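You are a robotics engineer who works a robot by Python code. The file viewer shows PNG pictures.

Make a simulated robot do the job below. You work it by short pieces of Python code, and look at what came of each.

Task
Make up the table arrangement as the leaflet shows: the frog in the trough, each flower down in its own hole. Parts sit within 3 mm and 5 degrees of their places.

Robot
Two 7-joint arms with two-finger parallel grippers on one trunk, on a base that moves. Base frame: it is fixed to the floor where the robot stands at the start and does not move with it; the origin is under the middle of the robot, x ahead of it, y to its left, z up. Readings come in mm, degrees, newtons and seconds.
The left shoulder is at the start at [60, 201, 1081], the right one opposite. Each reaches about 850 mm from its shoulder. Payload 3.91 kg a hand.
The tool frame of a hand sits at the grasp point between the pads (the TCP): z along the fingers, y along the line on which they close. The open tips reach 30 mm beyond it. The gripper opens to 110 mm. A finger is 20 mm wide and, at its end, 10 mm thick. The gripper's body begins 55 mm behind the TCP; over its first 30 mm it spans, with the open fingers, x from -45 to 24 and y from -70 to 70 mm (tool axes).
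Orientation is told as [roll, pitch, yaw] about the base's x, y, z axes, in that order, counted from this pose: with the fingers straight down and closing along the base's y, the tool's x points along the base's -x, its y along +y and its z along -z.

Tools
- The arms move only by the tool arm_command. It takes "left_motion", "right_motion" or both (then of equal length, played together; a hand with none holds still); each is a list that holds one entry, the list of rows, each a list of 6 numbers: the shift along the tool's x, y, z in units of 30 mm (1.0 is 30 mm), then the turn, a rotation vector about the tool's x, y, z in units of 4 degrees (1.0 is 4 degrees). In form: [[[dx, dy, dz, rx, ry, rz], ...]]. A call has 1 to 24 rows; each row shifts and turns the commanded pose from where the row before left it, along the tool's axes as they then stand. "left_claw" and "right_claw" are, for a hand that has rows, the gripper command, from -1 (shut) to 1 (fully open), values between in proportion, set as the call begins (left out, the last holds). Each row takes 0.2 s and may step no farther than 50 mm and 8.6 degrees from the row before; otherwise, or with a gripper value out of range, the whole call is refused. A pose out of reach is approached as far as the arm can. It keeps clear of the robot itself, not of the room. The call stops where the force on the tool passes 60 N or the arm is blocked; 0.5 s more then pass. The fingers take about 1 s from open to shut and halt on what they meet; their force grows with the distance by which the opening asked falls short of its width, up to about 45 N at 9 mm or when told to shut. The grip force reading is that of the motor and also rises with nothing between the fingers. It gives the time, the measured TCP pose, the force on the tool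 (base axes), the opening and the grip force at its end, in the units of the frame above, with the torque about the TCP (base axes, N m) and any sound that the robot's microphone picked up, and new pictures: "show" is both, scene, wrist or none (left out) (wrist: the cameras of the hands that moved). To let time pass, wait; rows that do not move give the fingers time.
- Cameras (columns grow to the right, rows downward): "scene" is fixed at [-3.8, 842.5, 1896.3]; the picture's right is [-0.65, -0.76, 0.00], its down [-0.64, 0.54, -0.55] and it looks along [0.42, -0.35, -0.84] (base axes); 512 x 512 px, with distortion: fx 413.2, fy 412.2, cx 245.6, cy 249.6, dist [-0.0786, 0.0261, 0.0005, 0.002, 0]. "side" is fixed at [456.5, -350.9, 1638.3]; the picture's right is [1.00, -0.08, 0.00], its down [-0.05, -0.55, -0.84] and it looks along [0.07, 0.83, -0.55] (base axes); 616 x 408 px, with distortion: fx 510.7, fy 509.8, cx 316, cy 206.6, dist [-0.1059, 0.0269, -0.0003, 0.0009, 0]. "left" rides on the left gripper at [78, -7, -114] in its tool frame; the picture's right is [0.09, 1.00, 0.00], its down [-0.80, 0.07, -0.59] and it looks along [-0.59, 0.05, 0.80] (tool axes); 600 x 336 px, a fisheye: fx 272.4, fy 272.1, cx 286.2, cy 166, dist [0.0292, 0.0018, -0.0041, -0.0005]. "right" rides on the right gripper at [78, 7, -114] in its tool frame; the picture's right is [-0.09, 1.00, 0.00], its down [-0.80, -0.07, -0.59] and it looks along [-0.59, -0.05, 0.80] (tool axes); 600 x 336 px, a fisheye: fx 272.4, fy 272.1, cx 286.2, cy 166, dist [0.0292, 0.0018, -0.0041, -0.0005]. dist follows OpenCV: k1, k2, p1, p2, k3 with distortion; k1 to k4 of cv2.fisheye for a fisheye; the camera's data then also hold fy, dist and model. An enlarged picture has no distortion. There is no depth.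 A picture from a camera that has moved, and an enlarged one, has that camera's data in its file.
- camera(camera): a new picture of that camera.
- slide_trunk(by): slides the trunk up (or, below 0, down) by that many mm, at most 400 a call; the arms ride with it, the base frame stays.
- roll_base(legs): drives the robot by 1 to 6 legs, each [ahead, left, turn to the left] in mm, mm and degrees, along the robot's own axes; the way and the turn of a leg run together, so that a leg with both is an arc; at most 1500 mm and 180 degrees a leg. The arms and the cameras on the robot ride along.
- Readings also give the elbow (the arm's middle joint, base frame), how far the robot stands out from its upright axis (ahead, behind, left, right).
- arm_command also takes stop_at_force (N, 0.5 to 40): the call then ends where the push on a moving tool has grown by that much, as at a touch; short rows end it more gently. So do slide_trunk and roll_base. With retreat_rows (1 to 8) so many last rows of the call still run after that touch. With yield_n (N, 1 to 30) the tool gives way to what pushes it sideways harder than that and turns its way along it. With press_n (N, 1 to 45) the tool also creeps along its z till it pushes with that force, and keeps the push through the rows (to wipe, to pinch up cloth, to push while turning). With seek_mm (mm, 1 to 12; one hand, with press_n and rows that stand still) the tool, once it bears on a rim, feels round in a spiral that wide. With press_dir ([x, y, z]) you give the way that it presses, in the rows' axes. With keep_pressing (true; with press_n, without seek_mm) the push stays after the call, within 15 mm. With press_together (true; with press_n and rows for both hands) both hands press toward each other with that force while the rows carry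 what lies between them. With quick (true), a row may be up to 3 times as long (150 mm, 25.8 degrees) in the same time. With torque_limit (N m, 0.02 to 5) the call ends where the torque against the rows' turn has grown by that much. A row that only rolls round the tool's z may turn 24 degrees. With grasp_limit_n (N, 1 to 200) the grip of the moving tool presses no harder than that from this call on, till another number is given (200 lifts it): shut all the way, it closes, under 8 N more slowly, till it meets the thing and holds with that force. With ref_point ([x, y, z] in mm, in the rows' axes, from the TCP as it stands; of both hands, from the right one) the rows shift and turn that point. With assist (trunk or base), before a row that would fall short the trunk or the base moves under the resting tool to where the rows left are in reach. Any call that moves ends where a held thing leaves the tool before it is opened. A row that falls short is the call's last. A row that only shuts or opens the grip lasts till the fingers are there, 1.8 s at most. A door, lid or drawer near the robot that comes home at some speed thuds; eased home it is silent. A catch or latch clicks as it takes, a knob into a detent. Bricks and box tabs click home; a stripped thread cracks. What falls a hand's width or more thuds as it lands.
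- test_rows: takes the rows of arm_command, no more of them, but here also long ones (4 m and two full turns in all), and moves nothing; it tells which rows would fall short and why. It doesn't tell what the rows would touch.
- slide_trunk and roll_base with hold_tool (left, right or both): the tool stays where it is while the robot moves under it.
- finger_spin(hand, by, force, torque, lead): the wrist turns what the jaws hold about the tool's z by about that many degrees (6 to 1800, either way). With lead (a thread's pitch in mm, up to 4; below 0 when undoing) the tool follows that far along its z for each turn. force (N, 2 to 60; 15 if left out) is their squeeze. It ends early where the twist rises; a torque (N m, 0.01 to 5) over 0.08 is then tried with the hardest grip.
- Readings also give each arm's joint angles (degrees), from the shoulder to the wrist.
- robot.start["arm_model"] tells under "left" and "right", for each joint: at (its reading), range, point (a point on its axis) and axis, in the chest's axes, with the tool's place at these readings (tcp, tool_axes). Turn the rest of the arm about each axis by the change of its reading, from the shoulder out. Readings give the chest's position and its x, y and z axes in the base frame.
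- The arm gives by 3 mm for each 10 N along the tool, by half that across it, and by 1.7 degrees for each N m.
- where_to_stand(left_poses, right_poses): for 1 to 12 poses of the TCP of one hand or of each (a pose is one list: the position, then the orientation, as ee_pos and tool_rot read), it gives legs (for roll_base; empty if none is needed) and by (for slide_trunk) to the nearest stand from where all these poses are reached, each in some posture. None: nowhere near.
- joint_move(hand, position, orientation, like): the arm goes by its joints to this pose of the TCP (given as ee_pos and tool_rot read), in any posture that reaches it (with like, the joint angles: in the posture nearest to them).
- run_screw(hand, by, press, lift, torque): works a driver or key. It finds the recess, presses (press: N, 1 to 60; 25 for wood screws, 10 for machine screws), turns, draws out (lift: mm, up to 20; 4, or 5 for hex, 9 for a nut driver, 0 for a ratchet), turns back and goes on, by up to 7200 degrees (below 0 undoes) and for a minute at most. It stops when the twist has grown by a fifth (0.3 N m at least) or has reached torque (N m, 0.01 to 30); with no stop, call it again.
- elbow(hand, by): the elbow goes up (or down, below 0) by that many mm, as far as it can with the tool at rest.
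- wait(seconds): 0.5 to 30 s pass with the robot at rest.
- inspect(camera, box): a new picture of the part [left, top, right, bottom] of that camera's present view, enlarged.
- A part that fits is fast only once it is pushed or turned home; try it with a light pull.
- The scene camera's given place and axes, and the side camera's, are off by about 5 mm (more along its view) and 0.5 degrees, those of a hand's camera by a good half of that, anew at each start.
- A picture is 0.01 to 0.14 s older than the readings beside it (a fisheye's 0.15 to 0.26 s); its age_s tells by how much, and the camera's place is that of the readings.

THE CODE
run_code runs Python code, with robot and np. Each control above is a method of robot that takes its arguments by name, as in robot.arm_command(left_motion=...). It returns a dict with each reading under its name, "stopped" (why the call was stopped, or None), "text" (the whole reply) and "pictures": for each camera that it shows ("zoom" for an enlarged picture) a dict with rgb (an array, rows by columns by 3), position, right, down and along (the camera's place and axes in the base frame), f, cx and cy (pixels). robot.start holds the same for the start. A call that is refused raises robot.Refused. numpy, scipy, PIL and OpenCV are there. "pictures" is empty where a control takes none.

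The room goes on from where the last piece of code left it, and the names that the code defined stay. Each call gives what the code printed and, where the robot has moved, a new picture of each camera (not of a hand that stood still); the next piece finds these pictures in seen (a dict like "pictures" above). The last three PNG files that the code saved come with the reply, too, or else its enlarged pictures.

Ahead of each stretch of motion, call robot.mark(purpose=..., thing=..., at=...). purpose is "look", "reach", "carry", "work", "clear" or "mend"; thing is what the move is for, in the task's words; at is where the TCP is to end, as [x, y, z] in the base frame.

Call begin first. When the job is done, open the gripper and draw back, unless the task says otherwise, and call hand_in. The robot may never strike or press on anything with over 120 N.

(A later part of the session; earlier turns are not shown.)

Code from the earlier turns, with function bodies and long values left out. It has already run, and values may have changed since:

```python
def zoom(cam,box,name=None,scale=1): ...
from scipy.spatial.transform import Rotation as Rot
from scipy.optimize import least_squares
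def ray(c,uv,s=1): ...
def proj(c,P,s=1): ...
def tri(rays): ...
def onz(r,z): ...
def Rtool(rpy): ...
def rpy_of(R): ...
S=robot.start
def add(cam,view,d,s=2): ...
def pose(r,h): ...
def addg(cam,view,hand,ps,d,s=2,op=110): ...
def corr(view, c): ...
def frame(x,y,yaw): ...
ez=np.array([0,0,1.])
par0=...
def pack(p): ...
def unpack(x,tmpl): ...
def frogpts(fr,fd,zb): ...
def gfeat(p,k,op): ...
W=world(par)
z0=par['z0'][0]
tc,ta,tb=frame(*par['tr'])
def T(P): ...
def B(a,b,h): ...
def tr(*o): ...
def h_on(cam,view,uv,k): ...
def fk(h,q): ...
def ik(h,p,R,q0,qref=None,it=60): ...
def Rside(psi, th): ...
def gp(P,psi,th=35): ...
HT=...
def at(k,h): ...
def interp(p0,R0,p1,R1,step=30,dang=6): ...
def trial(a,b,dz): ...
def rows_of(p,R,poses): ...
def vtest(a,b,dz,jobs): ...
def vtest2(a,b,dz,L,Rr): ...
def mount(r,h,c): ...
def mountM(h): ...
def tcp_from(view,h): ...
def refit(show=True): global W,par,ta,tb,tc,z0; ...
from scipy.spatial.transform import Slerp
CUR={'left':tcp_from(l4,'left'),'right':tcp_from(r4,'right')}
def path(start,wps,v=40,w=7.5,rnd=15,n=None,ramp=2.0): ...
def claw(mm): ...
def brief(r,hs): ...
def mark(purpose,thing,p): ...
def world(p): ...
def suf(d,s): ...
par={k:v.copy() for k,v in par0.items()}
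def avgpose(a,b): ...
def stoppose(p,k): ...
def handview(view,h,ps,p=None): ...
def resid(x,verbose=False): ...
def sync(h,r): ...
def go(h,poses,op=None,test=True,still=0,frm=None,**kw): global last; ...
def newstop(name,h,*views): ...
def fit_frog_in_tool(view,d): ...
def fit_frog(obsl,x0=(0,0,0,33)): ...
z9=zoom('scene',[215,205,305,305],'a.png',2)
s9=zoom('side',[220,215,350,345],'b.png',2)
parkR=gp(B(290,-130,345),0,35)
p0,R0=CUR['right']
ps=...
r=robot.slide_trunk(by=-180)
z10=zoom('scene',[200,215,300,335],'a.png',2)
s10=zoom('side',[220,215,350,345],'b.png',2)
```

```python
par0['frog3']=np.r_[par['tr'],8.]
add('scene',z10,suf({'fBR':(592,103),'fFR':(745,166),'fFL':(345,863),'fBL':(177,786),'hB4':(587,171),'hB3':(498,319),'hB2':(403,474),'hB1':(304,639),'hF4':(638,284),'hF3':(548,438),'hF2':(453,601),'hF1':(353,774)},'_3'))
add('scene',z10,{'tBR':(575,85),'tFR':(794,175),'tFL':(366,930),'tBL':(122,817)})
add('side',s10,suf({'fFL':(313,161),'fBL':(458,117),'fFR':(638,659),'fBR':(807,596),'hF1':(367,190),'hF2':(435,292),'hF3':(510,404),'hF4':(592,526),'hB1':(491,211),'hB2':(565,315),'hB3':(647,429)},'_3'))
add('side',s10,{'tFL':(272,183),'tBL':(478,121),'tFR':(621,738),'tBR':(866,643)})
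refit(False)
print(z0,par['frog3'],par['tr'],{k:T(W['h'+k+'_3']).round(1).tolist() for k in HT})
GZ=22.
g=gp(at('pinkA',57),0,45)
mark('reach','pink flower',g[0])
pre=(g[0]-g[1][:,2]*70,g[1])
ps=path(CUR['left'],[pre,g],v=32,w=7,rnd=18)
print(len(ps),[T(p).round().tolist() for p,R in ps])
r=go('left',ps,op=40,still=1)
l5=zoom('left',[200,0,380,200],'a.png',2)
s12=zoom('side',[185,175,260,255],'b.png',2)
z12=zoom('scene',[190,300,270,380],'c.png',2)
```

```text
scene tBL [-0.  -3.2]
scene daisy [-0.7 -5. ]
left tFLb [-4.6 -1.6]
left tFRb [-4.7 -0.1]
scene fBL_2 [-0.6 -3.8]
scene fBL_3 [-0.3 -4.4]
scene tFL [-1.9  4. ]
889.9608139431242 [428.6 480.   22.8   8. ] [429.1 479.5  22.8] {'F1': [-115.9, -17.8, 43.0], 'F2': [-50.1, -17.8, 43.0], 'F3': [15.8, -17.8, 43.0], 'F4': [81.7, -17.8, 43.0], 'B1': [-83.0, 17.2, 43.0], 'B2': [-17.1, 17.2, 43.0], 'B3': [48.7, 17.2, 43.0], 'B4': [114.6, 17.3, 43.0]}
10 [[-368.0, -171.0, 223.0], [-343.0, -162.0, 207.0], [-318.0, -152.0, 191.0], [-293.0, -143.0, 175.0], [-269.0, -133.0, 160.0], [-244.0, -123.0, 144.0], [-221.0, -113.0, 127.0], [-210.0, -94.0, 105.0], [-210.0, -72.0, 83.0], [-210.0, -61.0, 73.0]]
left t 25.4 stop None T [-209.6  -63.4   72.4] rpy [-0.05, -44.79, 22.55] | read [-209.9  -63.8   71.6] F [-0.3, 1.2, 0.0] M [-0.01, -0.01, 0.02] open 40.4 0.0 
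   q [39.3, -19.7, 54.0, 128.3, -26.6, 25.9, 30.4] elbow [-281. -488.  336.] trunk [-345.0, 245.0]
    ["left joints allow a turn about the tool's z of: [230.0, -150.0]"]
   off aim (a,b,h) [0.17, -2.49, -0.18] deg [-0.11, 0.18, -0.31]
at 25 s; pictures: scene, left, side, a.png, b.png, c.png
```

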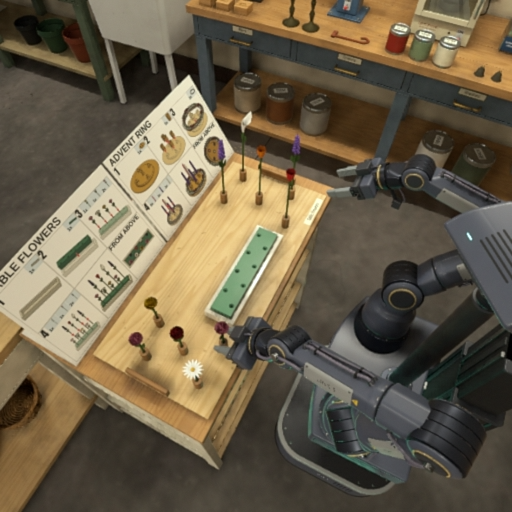

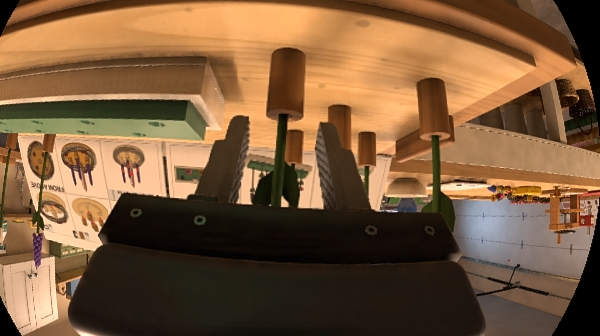

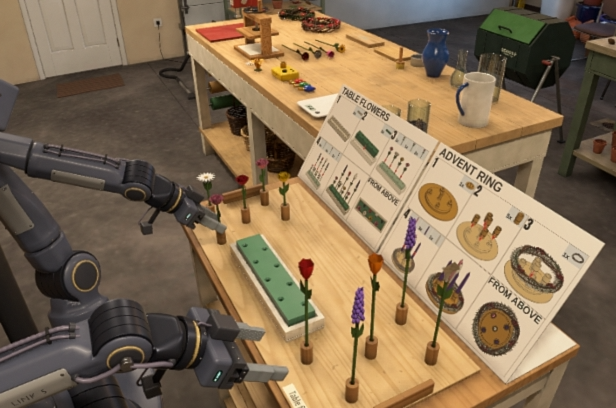

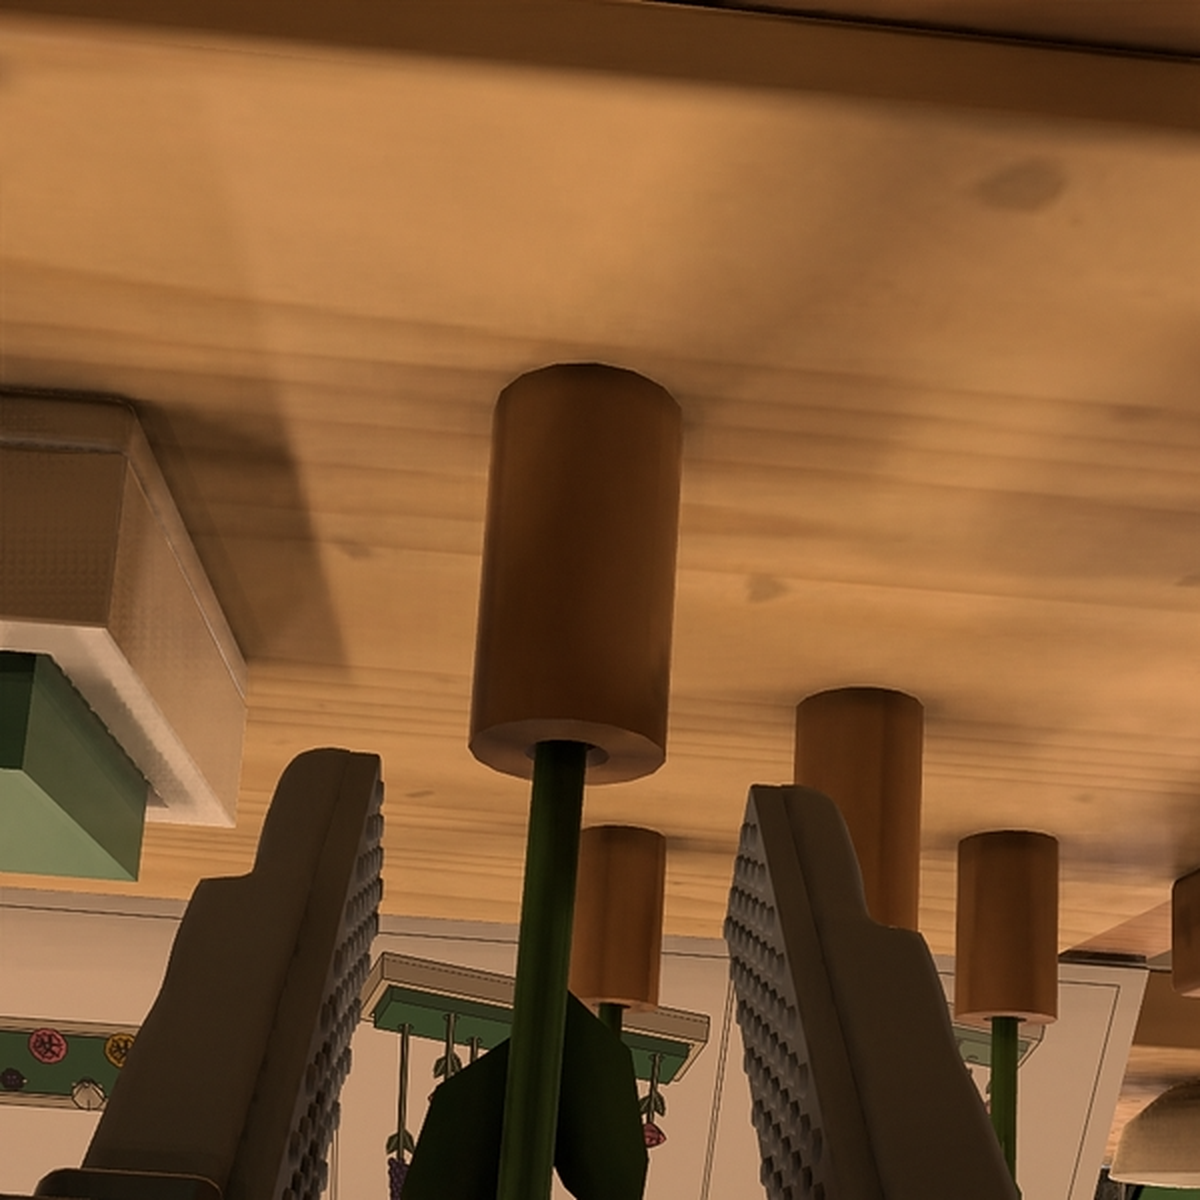

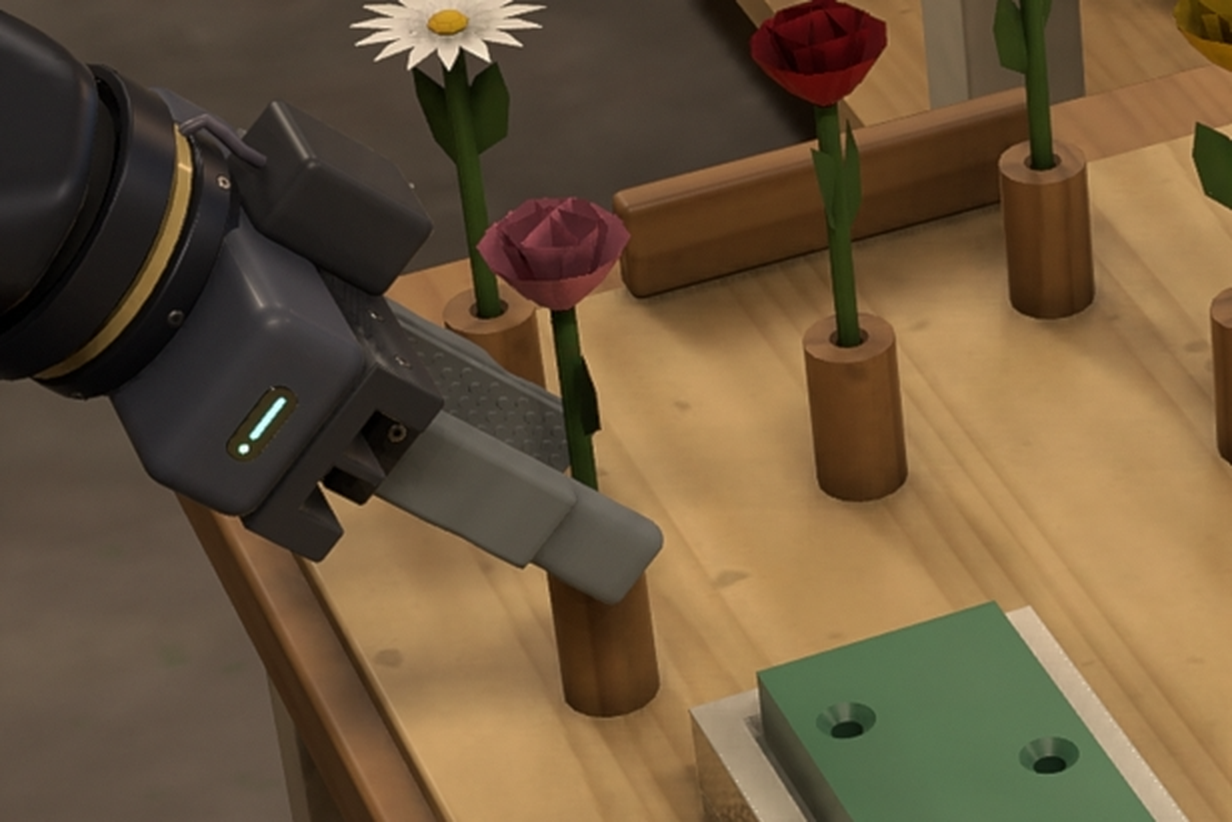

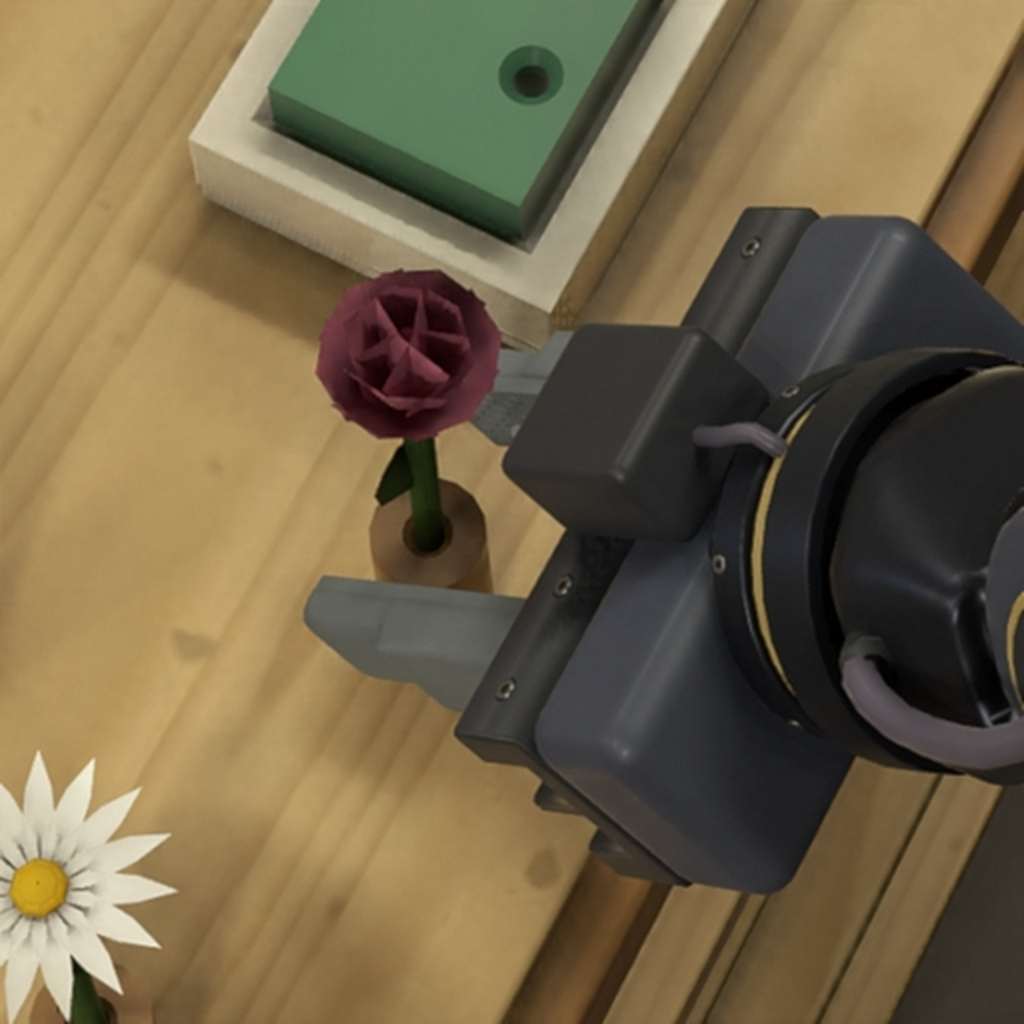

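```python
newstop('L3','left',l5,s12,z12)
add('left',l5,{'pinkA':(567.5,752),'tFL':(107,628),'tBL':(236,827),'fFL_3':(22,769),'fBL_3':(138,881),'pinkB':(1006,1017)})
add('scene',z12,{'pinkA':(428,535),'hF1_3':(531,74),'daisyC':(39,887)})
add('side',s12,{'hF1_3':(846,719),'hB1_3':(1049,754),'redrose':(849,339),'pinkB':(1042,162)})
addg('left',l5,'left',None,{'tip+-':(379,754),'tip++':(751,784)},op=40.4)
addg('scene',z12,'left',None,{'scr-o+':(506,690),'scr-i+':(563,585),'scr-o-':(751,247)},op=40.4)
refit(False)
print(par['left'],par['sL3'],z0)
CUR['left']=stoppose(par,'L3');print(T(CUR['left'][0]),T(W['pinkA']))
def stem_lat(view,h,uvs,P,ps=None):
    """points of the stem seen by the hand camera, put on the upright plane through P that faces the hand; as (lateral in tool y, height)"""
    ps=ps or CUR[h];hv=handview(view,h,ps);n=np.cross(ps[1][:,1],ez);n/=np.linalg.norm(n);out=[]
    for uv in uvs:
        o,d=ray(hv,uv,2);X=o+d*((P-o)@n)/(d@n);out.append(X)
    return np.array(out)
X=stem_lat(l5,'left',[(559.5,760),(542,1000),(526.5,1190),(516,1000),(568,1000)],W['pinkA'])
print(T(X),(X-CUR['left'][0])@CUR['left'][1])
```

```text
scene tFL [-3.   1.3]
scene tBL [-0.3 -3.2]
scene daisy [-0.8 -5.2]
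left tFLb [-4.2 -1.6]
left tFRb [-4.7  0. ]
scene fBL_2 [-0.8 -3.6]
scene fBL_3 [-0.7 -3.9]
scene tFL [-2.1  4. ]
left tip+- [6.7 2.6]
left tip++ [-4.7  1.5]
[ 1.6 -3.5 -1.2 -0.3  0.  -0. ] [-0.1 -0.2  0.  -0.   0.  -0. ] 890.1966509510528
[-209.4  -63.9   72.2] [-209.4  -45.4   40.5]
[[-208.4  -45.4   41.6]
 [-208.3  -45.4   69.7]
 [-208.   -45.5   90.8]
 [-205.4  -45.5   69.9]
 [-211.2  -45.4   69.4]] [[  8.4  -0.8  34.7]
 [-11.3  -1.   14.8]
 [-26.3  -1.3  -0.2]
 [-11.5  -3.9  14.7]
 [-11.2   1.9  15. ]]
at 25 s; pictures: none, as the robot has not moved
```

```python
g=gp(B(-208.4,-45.4,57),0,45)
r=go('left',[g],op=0,still=4,grasp_limit_n=14)
l6=zoom('left',[200,0,380,200],'a.png',2)
s13=zoom('side',[185,175,260,255],'b.png',2)
```

```text
left t 26.8 stop None T [-208.6  -60.5   72.9] rpy [-0.37, -45.26, 23.22] | read [-208.8  -60.7   72.8] F [-0.5, -0.2, -0.6] M [0.02, -0.03, -0.03] open 23.0 0.1 
   q [41.2, -19.5, 55.9, 128.1, -27.5, 25.3, 32.0] elbow [-279. -487.  336.] trunk [-345.0, 245.0]
    ["left joints allow a turn about the tool's z of: [230.0, -150.0]"]
   off aim (a,b,h) [-0.2, 0.46, 0.34] deg [-0.14, -0.34, 0.13]
at 28 s; pictures: scene, left, side, a.png, b.png
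```

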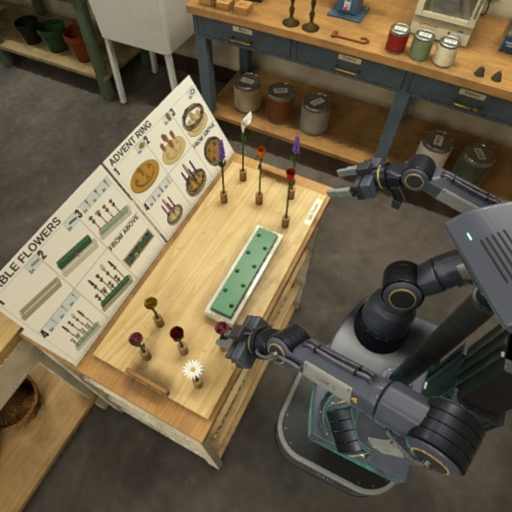

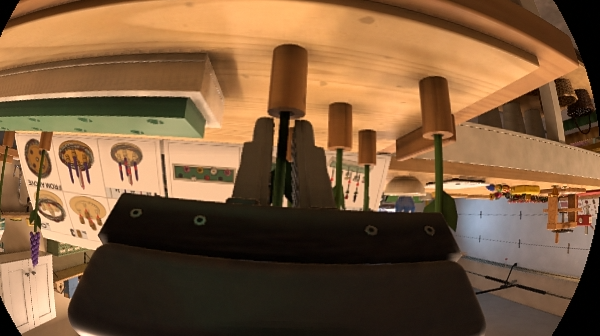

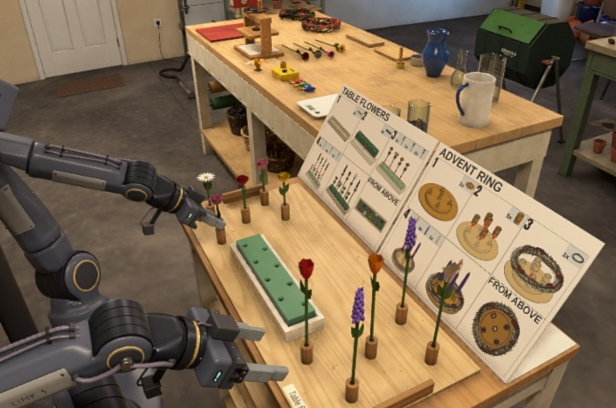

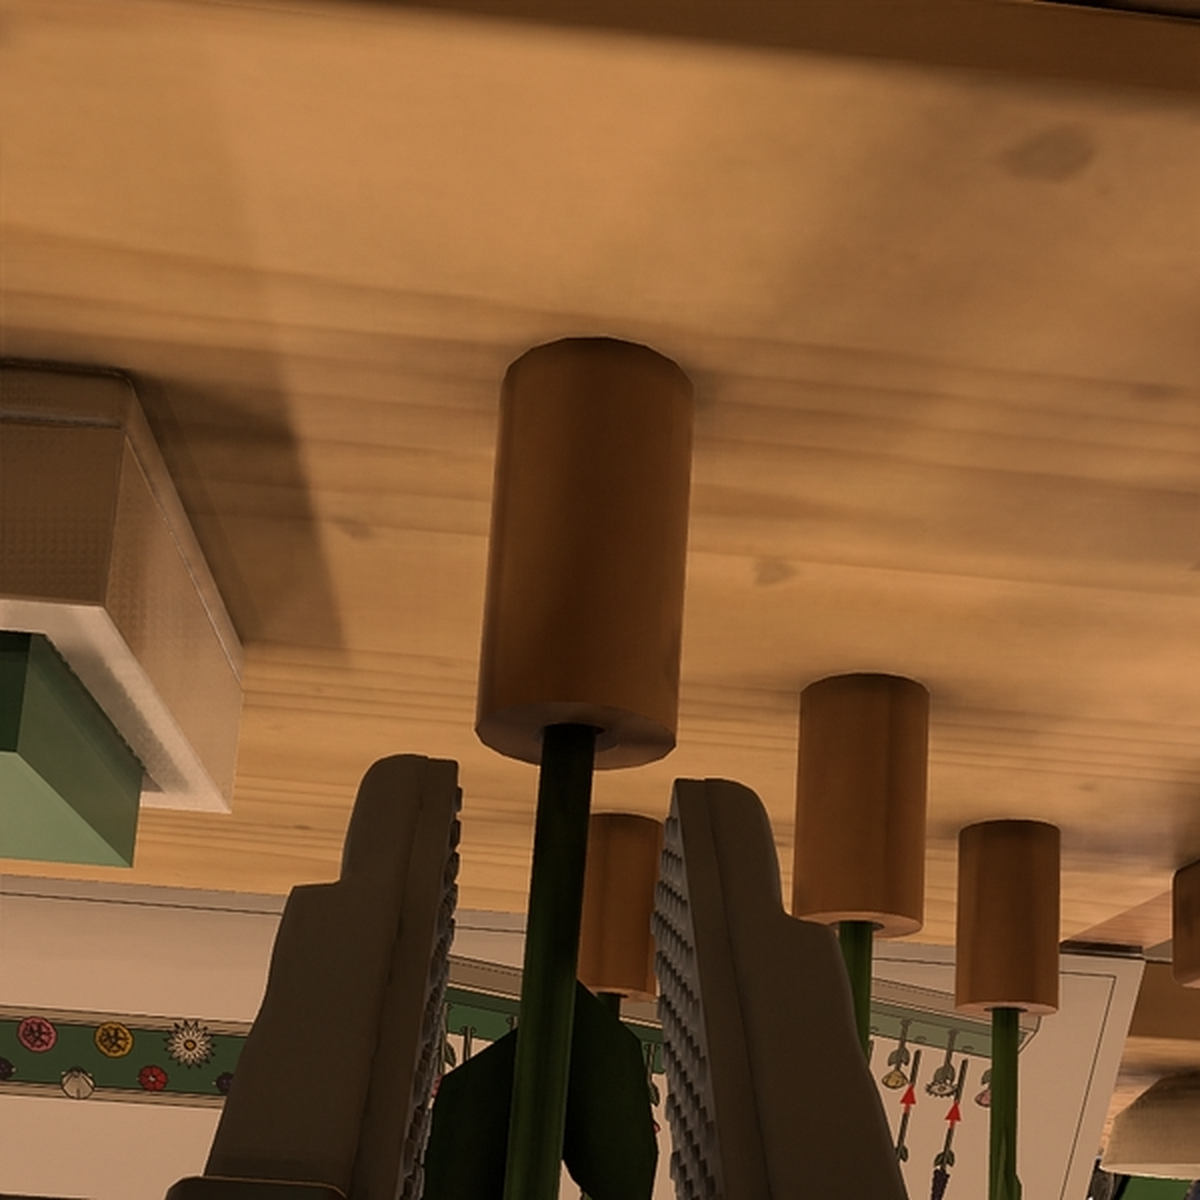

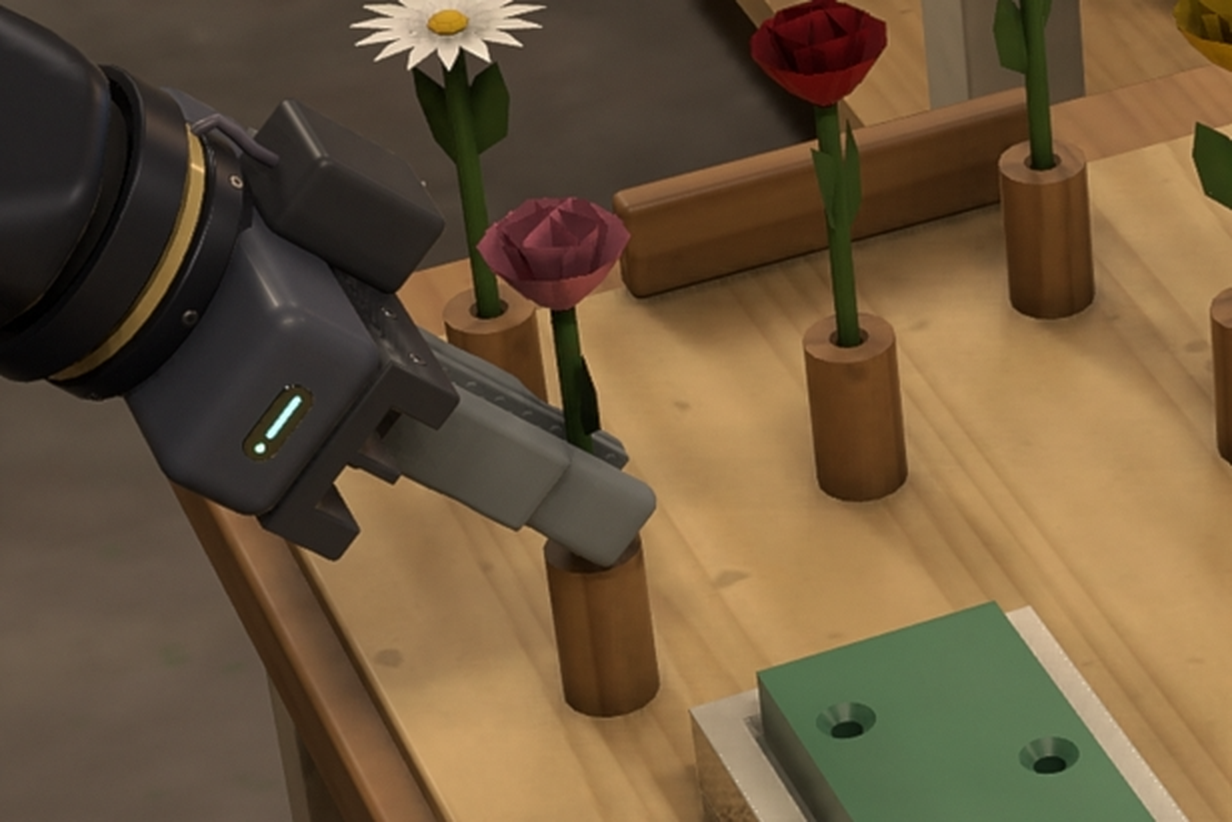

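```python
r=robot.wait(seconds=0.6);last=r;sync('left',r);brief(r,['left'])
l6=zoom('left',[200,0,380,200],'a.png',2)
s13=zoom('side',[185,175,260,255],'b.png',2)
```

```text
left t 28.2 stop None T [-208.7  -60.8   72.5] rpy [0.1, -45.26, 22.99] | read [-208.7  -61.    72.5] F [0.0, 1.2, 0.0] M [0.09, 0.01, 0.01] open 4.9 38.2 
   q [41.5, -19.7, 56.3, 128.1, -27.7, 25.3, 32.2] elbow [-278. -487.  337.] trunk [-345.0, 245.0]
at 28 s; pictures: scene, side, a.png, b.png
```

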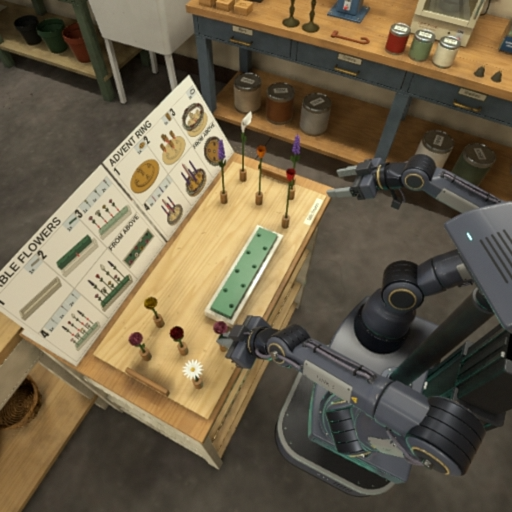

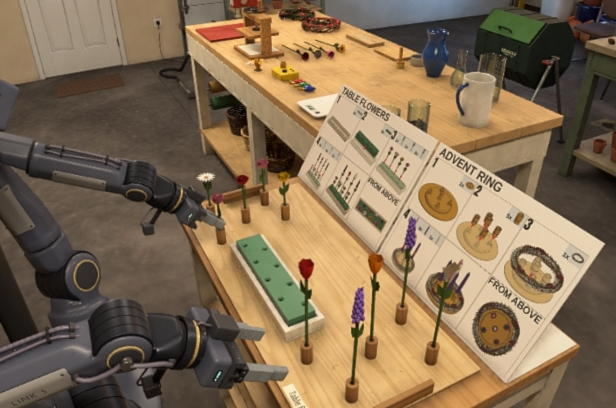

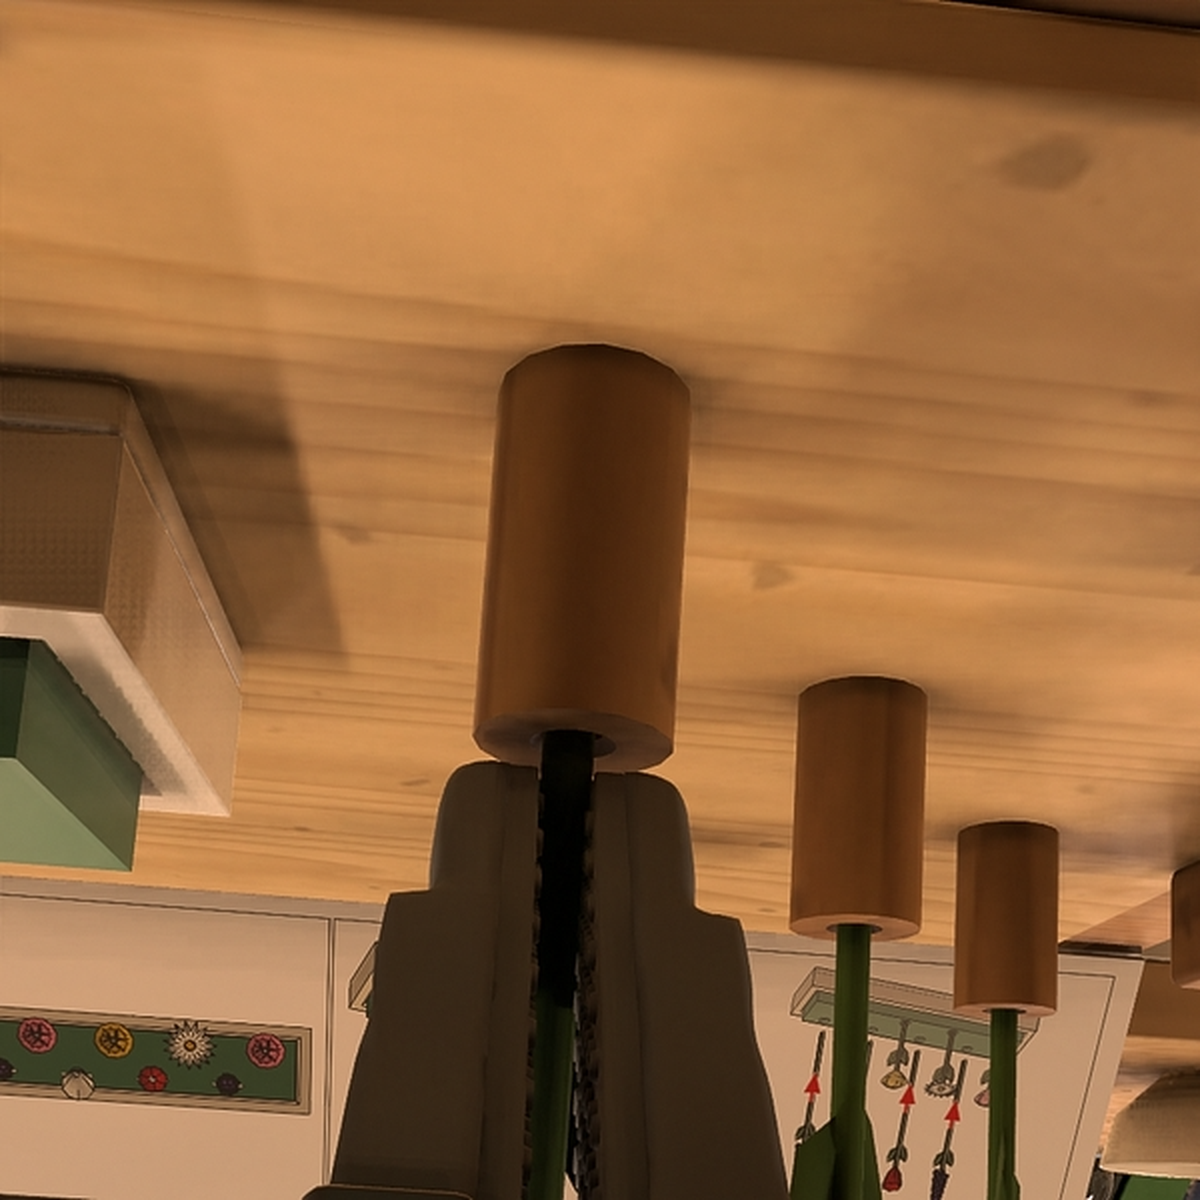

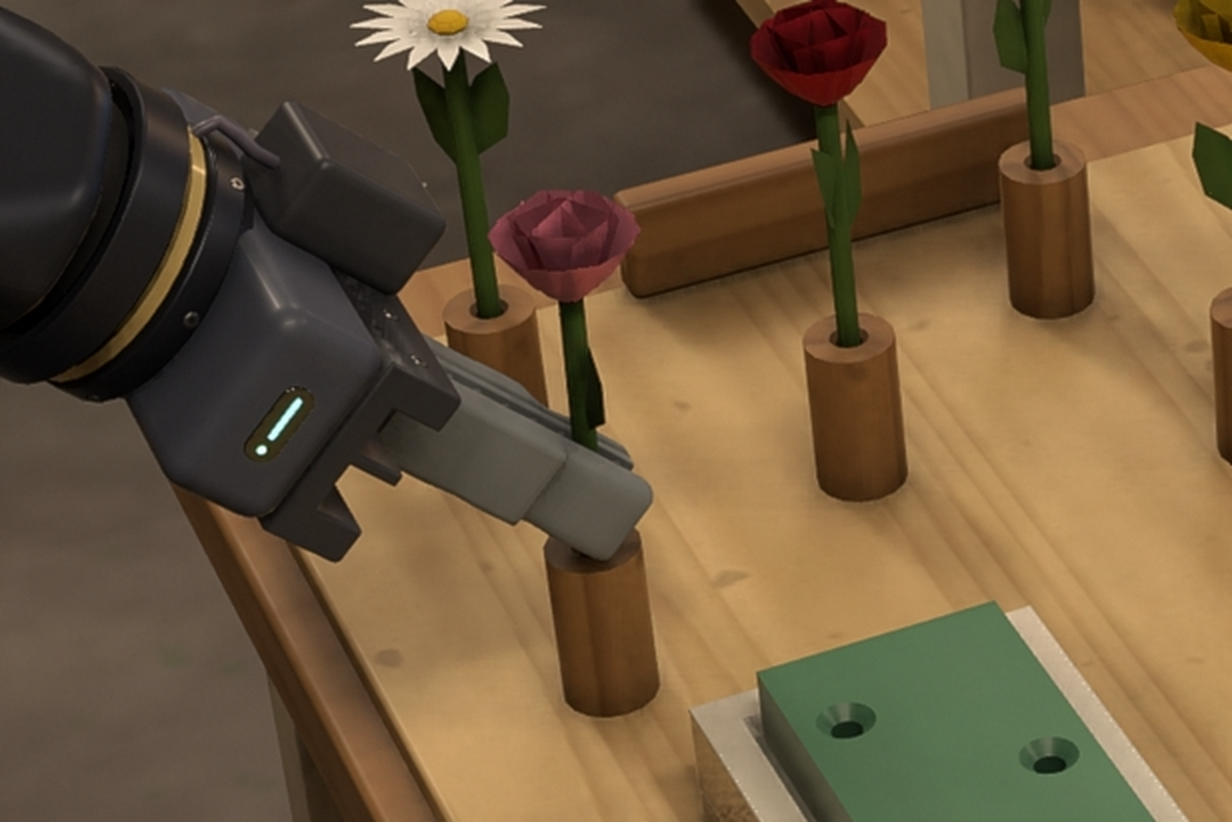

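```python
def hole(k): return W['h'+k+'_3']
def carry(h,k,psi,th,hg,lift,hover,via=(),v=32,still=1,clear=50):
    p0,R0=CUR[h]
    tgt=gp(np.r_[hole(k)[:2],z0+hg+hover],psi,th)
    up=[(p0+ez*d,R0) for d in (5,15,27,39,clear)]
    wps=[(p0+ez*lift,R0)]+list(via)+[(np.r_[tgt[0][:2],p0[2]+lift],tgt[1])]
    if lift-hover>3: wps.append(tgt)
    ps=up+path(up[-1],wps,v=v,w=6,rnd=12)
    print(len(ps),[T(p).round().tolist() for p,R in ps])
    return ps
mark('carry','pink flower',gp(np.r_[hole('F4')[:2],z0+65],20,45)[0])
ps=carry('left','F4',20,45,57,70,62)
r=go('left',ps,still=1)
l7=zoom('left',[200,0,380,200],'a.png',2)
def boxat(cam,P,half):
    c=corr(S['pictures'][cam],par[cam]);u,v=proj(c,P)[0];return [int(round(x)) for x in (u-half,v-half,u+half,v+half)]
s14=zoom('side',boxat('side',hole('F4')+ez*25,34),'b.png',2)
z14=zoom('scene',boxat('scene',hole('F4')+ez*25,40),'c.png',2)
```

```text
16 [[-209.0, -61.0, 78.0], [-209.0, -61.0, 88.0], [-209.0, -61.0, 100.0], [-209.0, -61.0, 112.0], [-209.0, -61.0, 123.0], [-205.0, -60.0, 137.0], [-176.0, -58.0, 143.0], [-146.0, -55.0, 143.0], [-116.0, -52.0, 143.0], [-86.0, -49.0, 143.0], [-56.0, -46.0, 143.0], [-26.0, -43.0, 143.0], [4.0, -40.0, 143.0], [33.0, -37.0, 143.0], [63.0, -34.0, 142.0], [76.0, -32.0, 135.0]]
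left t 32.5 stop None T [ 74.9 -30.2 135.4] rpy [-0.22, -44.88, 2.91] | read [ 74.2 -30.6 135.2] F [-0.5, -0.3, -0.1] M [0.03, -0.02, 0.0] open 5.1 15.0 
   q [86.6, -33.9, 125.2, 93.7, -7.2, 37.3, 27.9] elbow [-160. -411.  339.] trunk [-345.0, 245.0]
    ["left joints allow a turn about the tool's z of: [210.0, -70.0]"]
   off aim (a,b,h) [-1.41, 2.16, 0.81] deg [-0.16, 0.11, -0.07]
at 33 s; pictures: scene, left, side, a.png, b.png, c.png
```

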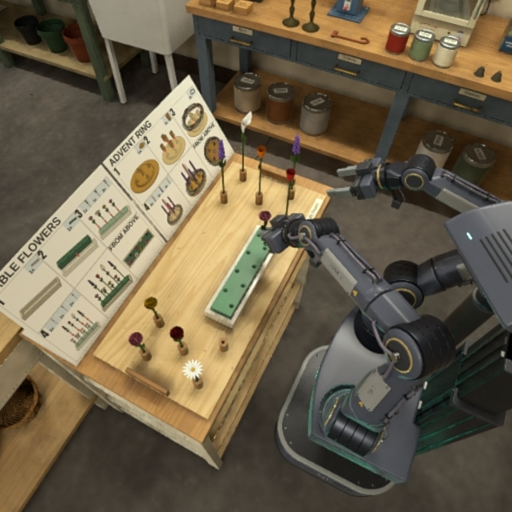

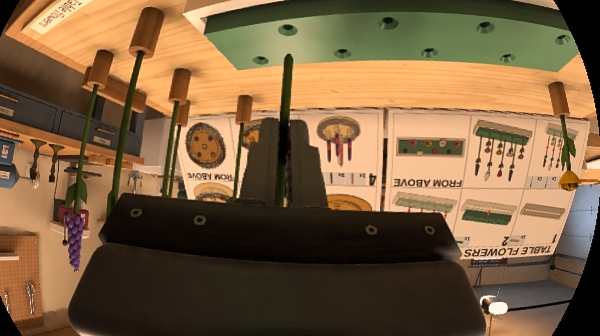

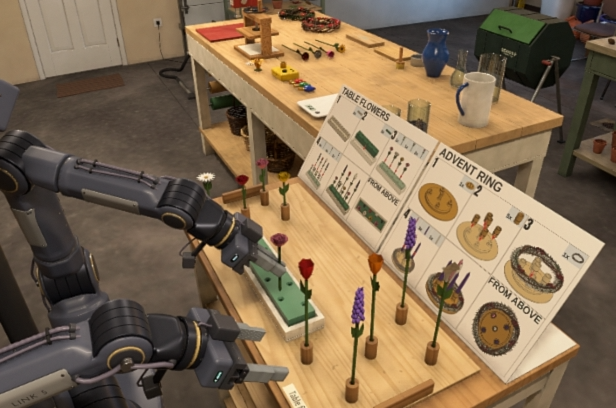

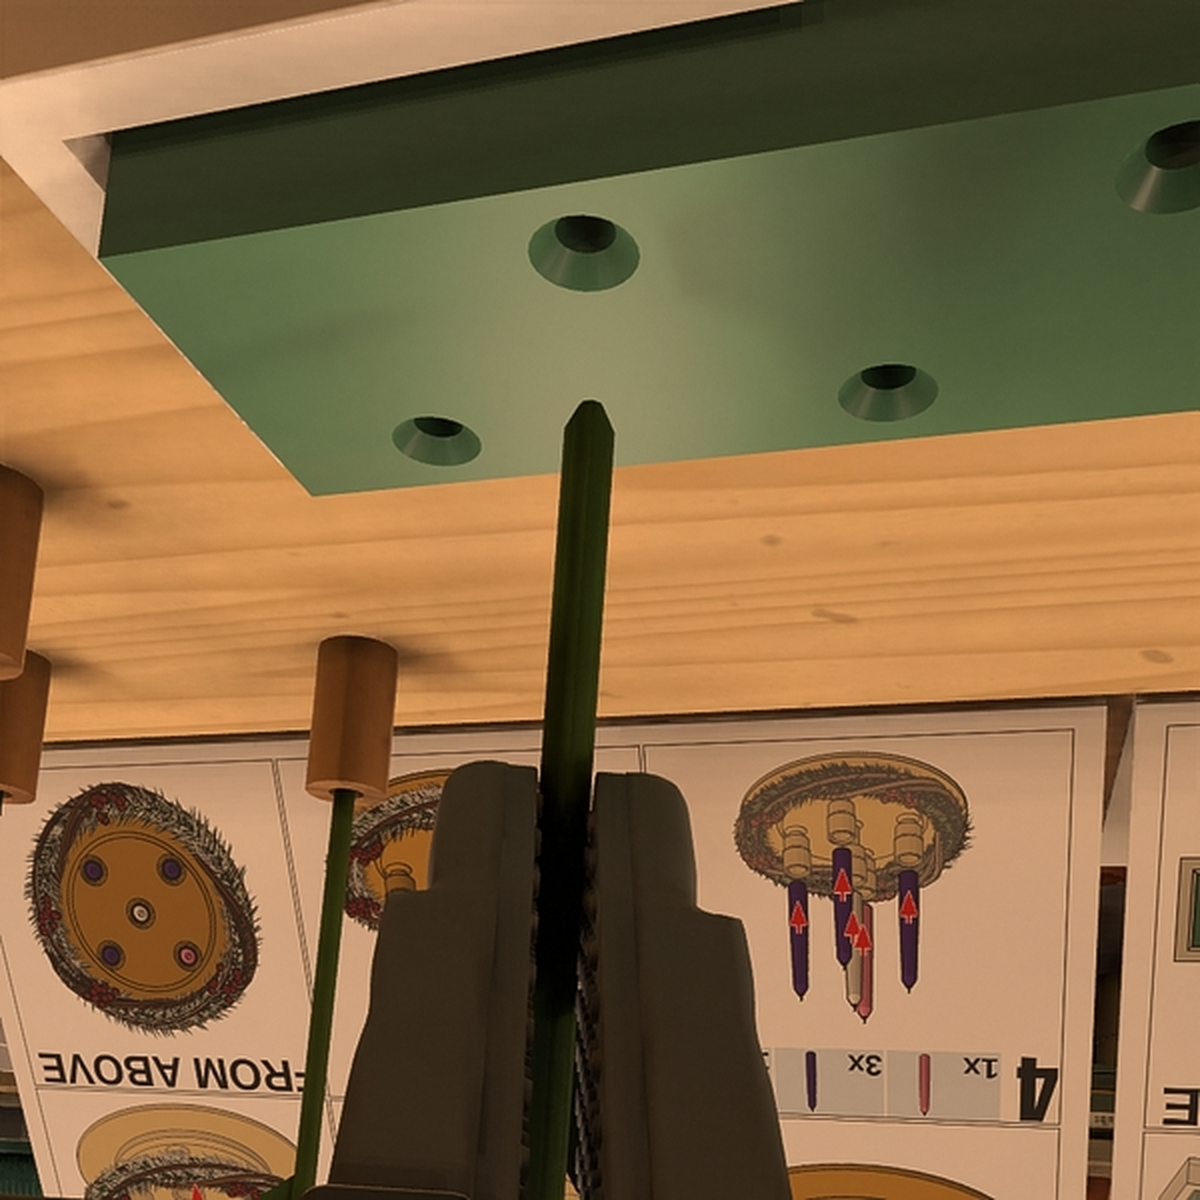

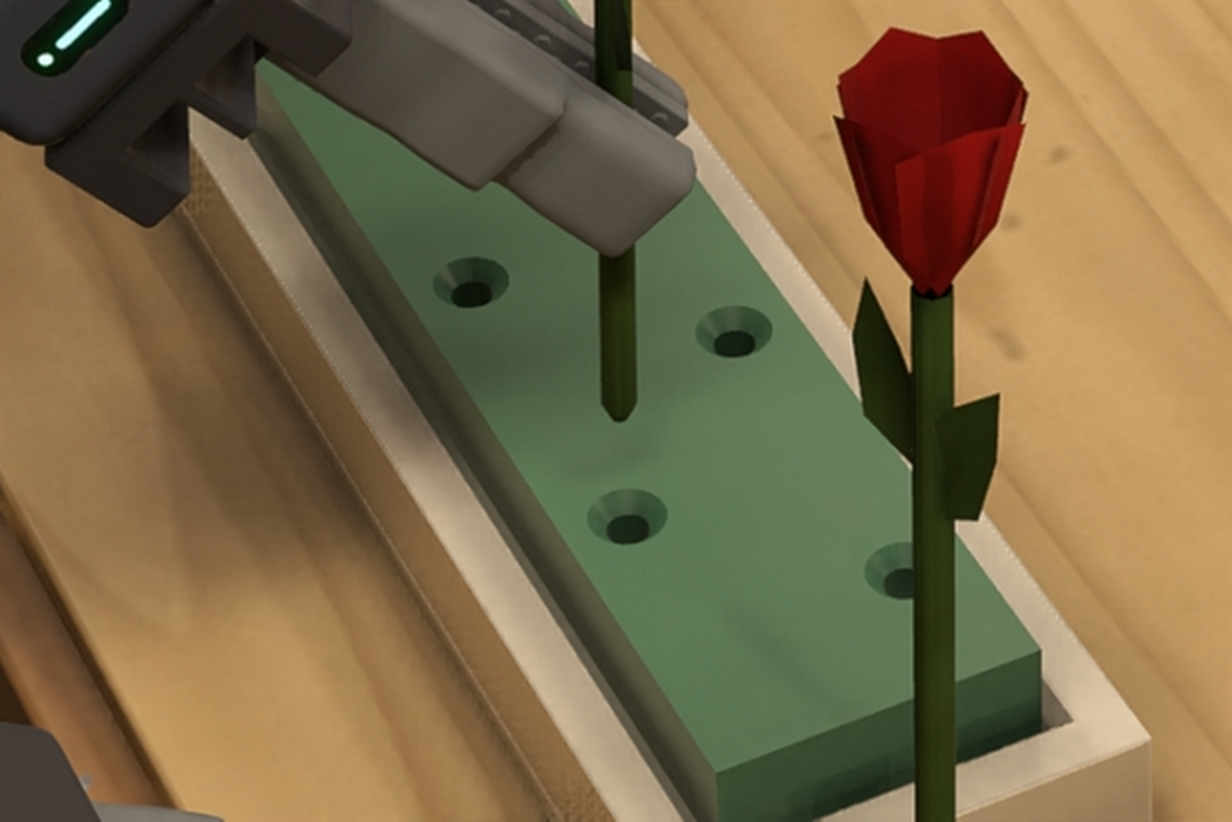

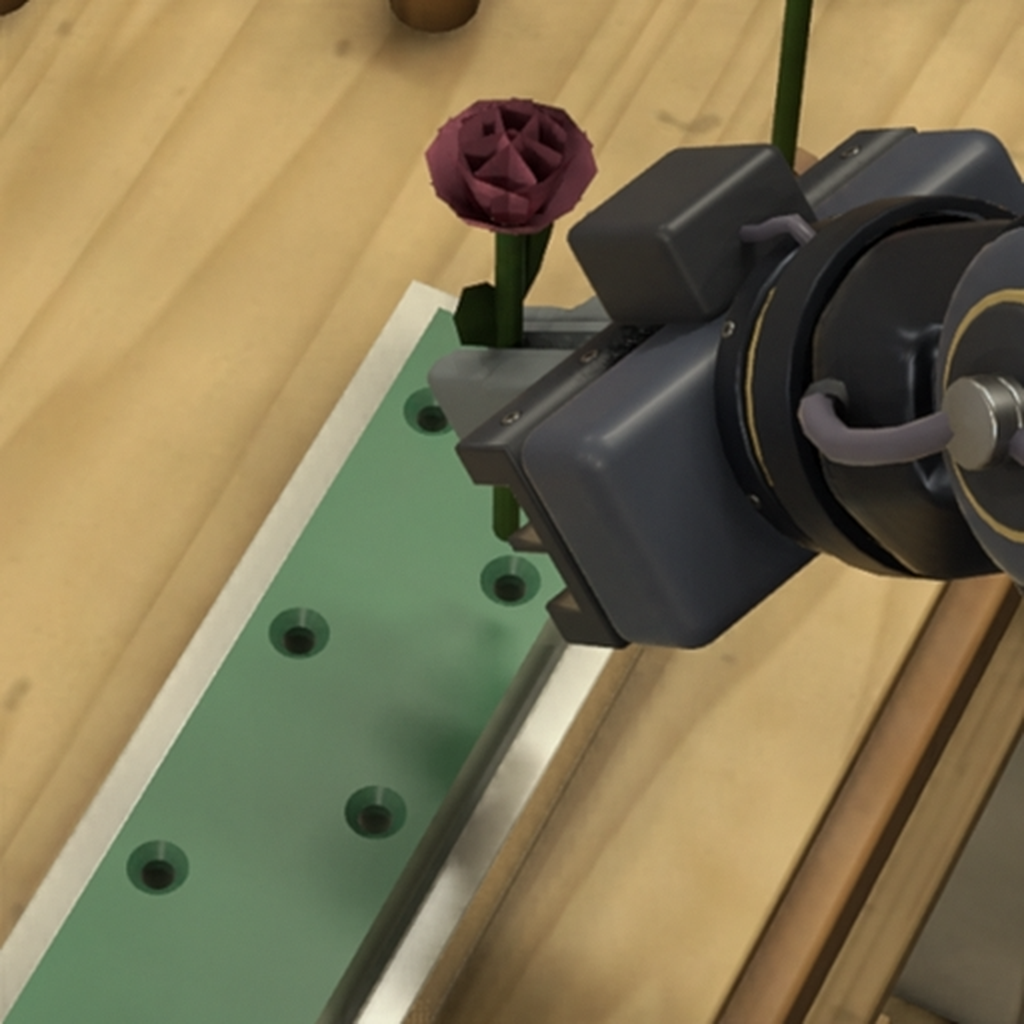

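```python
def camv(cam,view): return corr(view,par[cam]) if cam in('scene','side') else handview(view,cam,CUR[cam])
def stem_fit(ref,views,hgrip=60):
    """views: (cam, view, pixel of ref or None, centre-line pixels, tip pixel or None). Gives the tip and the axis."""
    def model(x):
        tip=ref+ta*x[0]+tb*x[1]+ez*x[2];u=ez+ta*np.radians(x[3])+tb*np.radians(x[4]);return tip,u/np.linalg.norm(u)
    V=[]
    for cam,view,uvref,line,tipuv in views:
        c=camv(cam,view)
        if uvref is not None:
            o,d=ray(c,uvref,2);X=o+d*((ref-o)@d);c['position']=c['position']+(ref-X);print('  shift',cam,(ref-X).round(2).tolist())
        V.append((c,line,tipuv))
    def f(x):
        tip,u=model(x);r=[]
        for c,line,tipuv in V:
            for uv in line:
                o,d=ray(c,uv,2);n=np.cross(d,u);n/=np.linalg.norm(n);r.append((tip-o)@n)
            if tipuv is not None:
                o,d=ray(c,tipuv,2);r+=list(np.cross(tip-o,d)*0.4)
        return np.array(r)
    s=least_squares(f,[0,0,15,0,0]);print('tip off (a,b,h)',s.x[:3].round(2).tolist(),'lean (a,b) deg',s.x[3:].round(2).tolist(),'res',s.fun.round(2).tolist())
    return model(s.x)
tip,u=stem_fit(hole('F4'),[('left',l7,(584,253),[(587.5,450),(569,750)],(591,402)),('side',s14,(627,516),[(619,390),(613.5,20)],(619,418)),('scene',z14,(510,580),[(510,250),(505.5,520)],None)])
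p0,R0=CUR['left'];print('tip in tool',R0.T@(tip-p0),'below TCP',p0[2]-tip[2])
```

```text
shift left [-0.66, 0.18, -0.86]
  shift side [-0.12, 0.1, 0.11]
  shift scene [-0.09, 0.11, -0.09]
tip off (a,b,h) [-2.08, 0.6, 19.37] lean (a,b) deg [0.45, 1.75] res [-0.16, -0.01, -0.04, 0.11, -0.04, 0.1, 0.01, 0.14, 0.04, 0.05, 0.0, 0.2]
tip in tool [41.8  0.3 61.7] below TCP 73.2036137248117
at 33 s; pictures: none, as the robot has not moved
```

```python
def insert(h,k,tip,u,force=4,depth=37,first=6):
    p0,R0=CUR[h];H=hole(k)
    ax=np.cross(u,ez);dR=Rot.from_rotvec(ax/ max(np.linalg.norm(ax),1e-9)*np.arcsin(np.linalg.norm(ax))).as_matrix()
    R1=dR@R0;off=dR@(p0-tip)
    def ps_at(z): return (H+ez*z+off,R1)
    ps=interp(p0,R0,*ps_at(first),step=5,dang=1.0)
    z=first
    while z>-depth+0.1:
        z=max(z-(4.8 if z>-26 else 3),-depth);ps.append(ps_at(z))
    r=go(h,ps,stop_at_force=force)
    tipn=CUR[h][0]-CUR[h][1]@(R0.T@(p0-tip));print('   tip now rel. hole',(T(tipn)-T(H)).round(1).tolist())
    return r
r=insert('left','F4',tip,u)
l7=zoom('left',[200,0,380,200],'a.png',2)
s14=zoom('side',boxat('side',hole('F4')+ez*35,40),'b.png',2)
```

```text
left t 35.8 stop stopped in row 14 (left hand): the force on the tool changed by as much as was asked; the commanded pose now lies on the row's line, as far along as the tool got T [ 76.7 -32.4  82.7] rpy [0.32, -46.72, 2.6] | read [ 76.4 -33.   82.4] F [0.3, 0.9, 1.7] M [0.01, -0.05, 0.03] open 5.1 15.3 
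   q [85.3, -38.1, 124.1, 102.1, -6.5, 25.8, 30.5] elbow [-134. -418.  331.] trunk [-345.0, 245.0]
    ["left joints allow a turn about the tool's z of: [220.0, -40.0]", "stopped in row 14 (left hand): the force on the tool changed by as much as was asked; the commanded pose now lies on the row's line, as far along as the tool got"]
   off aim (a,b,h) [0.31, 0.61, 4.17] deg [0.19, -0.03, 0.08]
   tip now rel. hole [0.1, 0.7, -32.8]
at 36 s; pictures: scene, left, side, a.png, b.png
```

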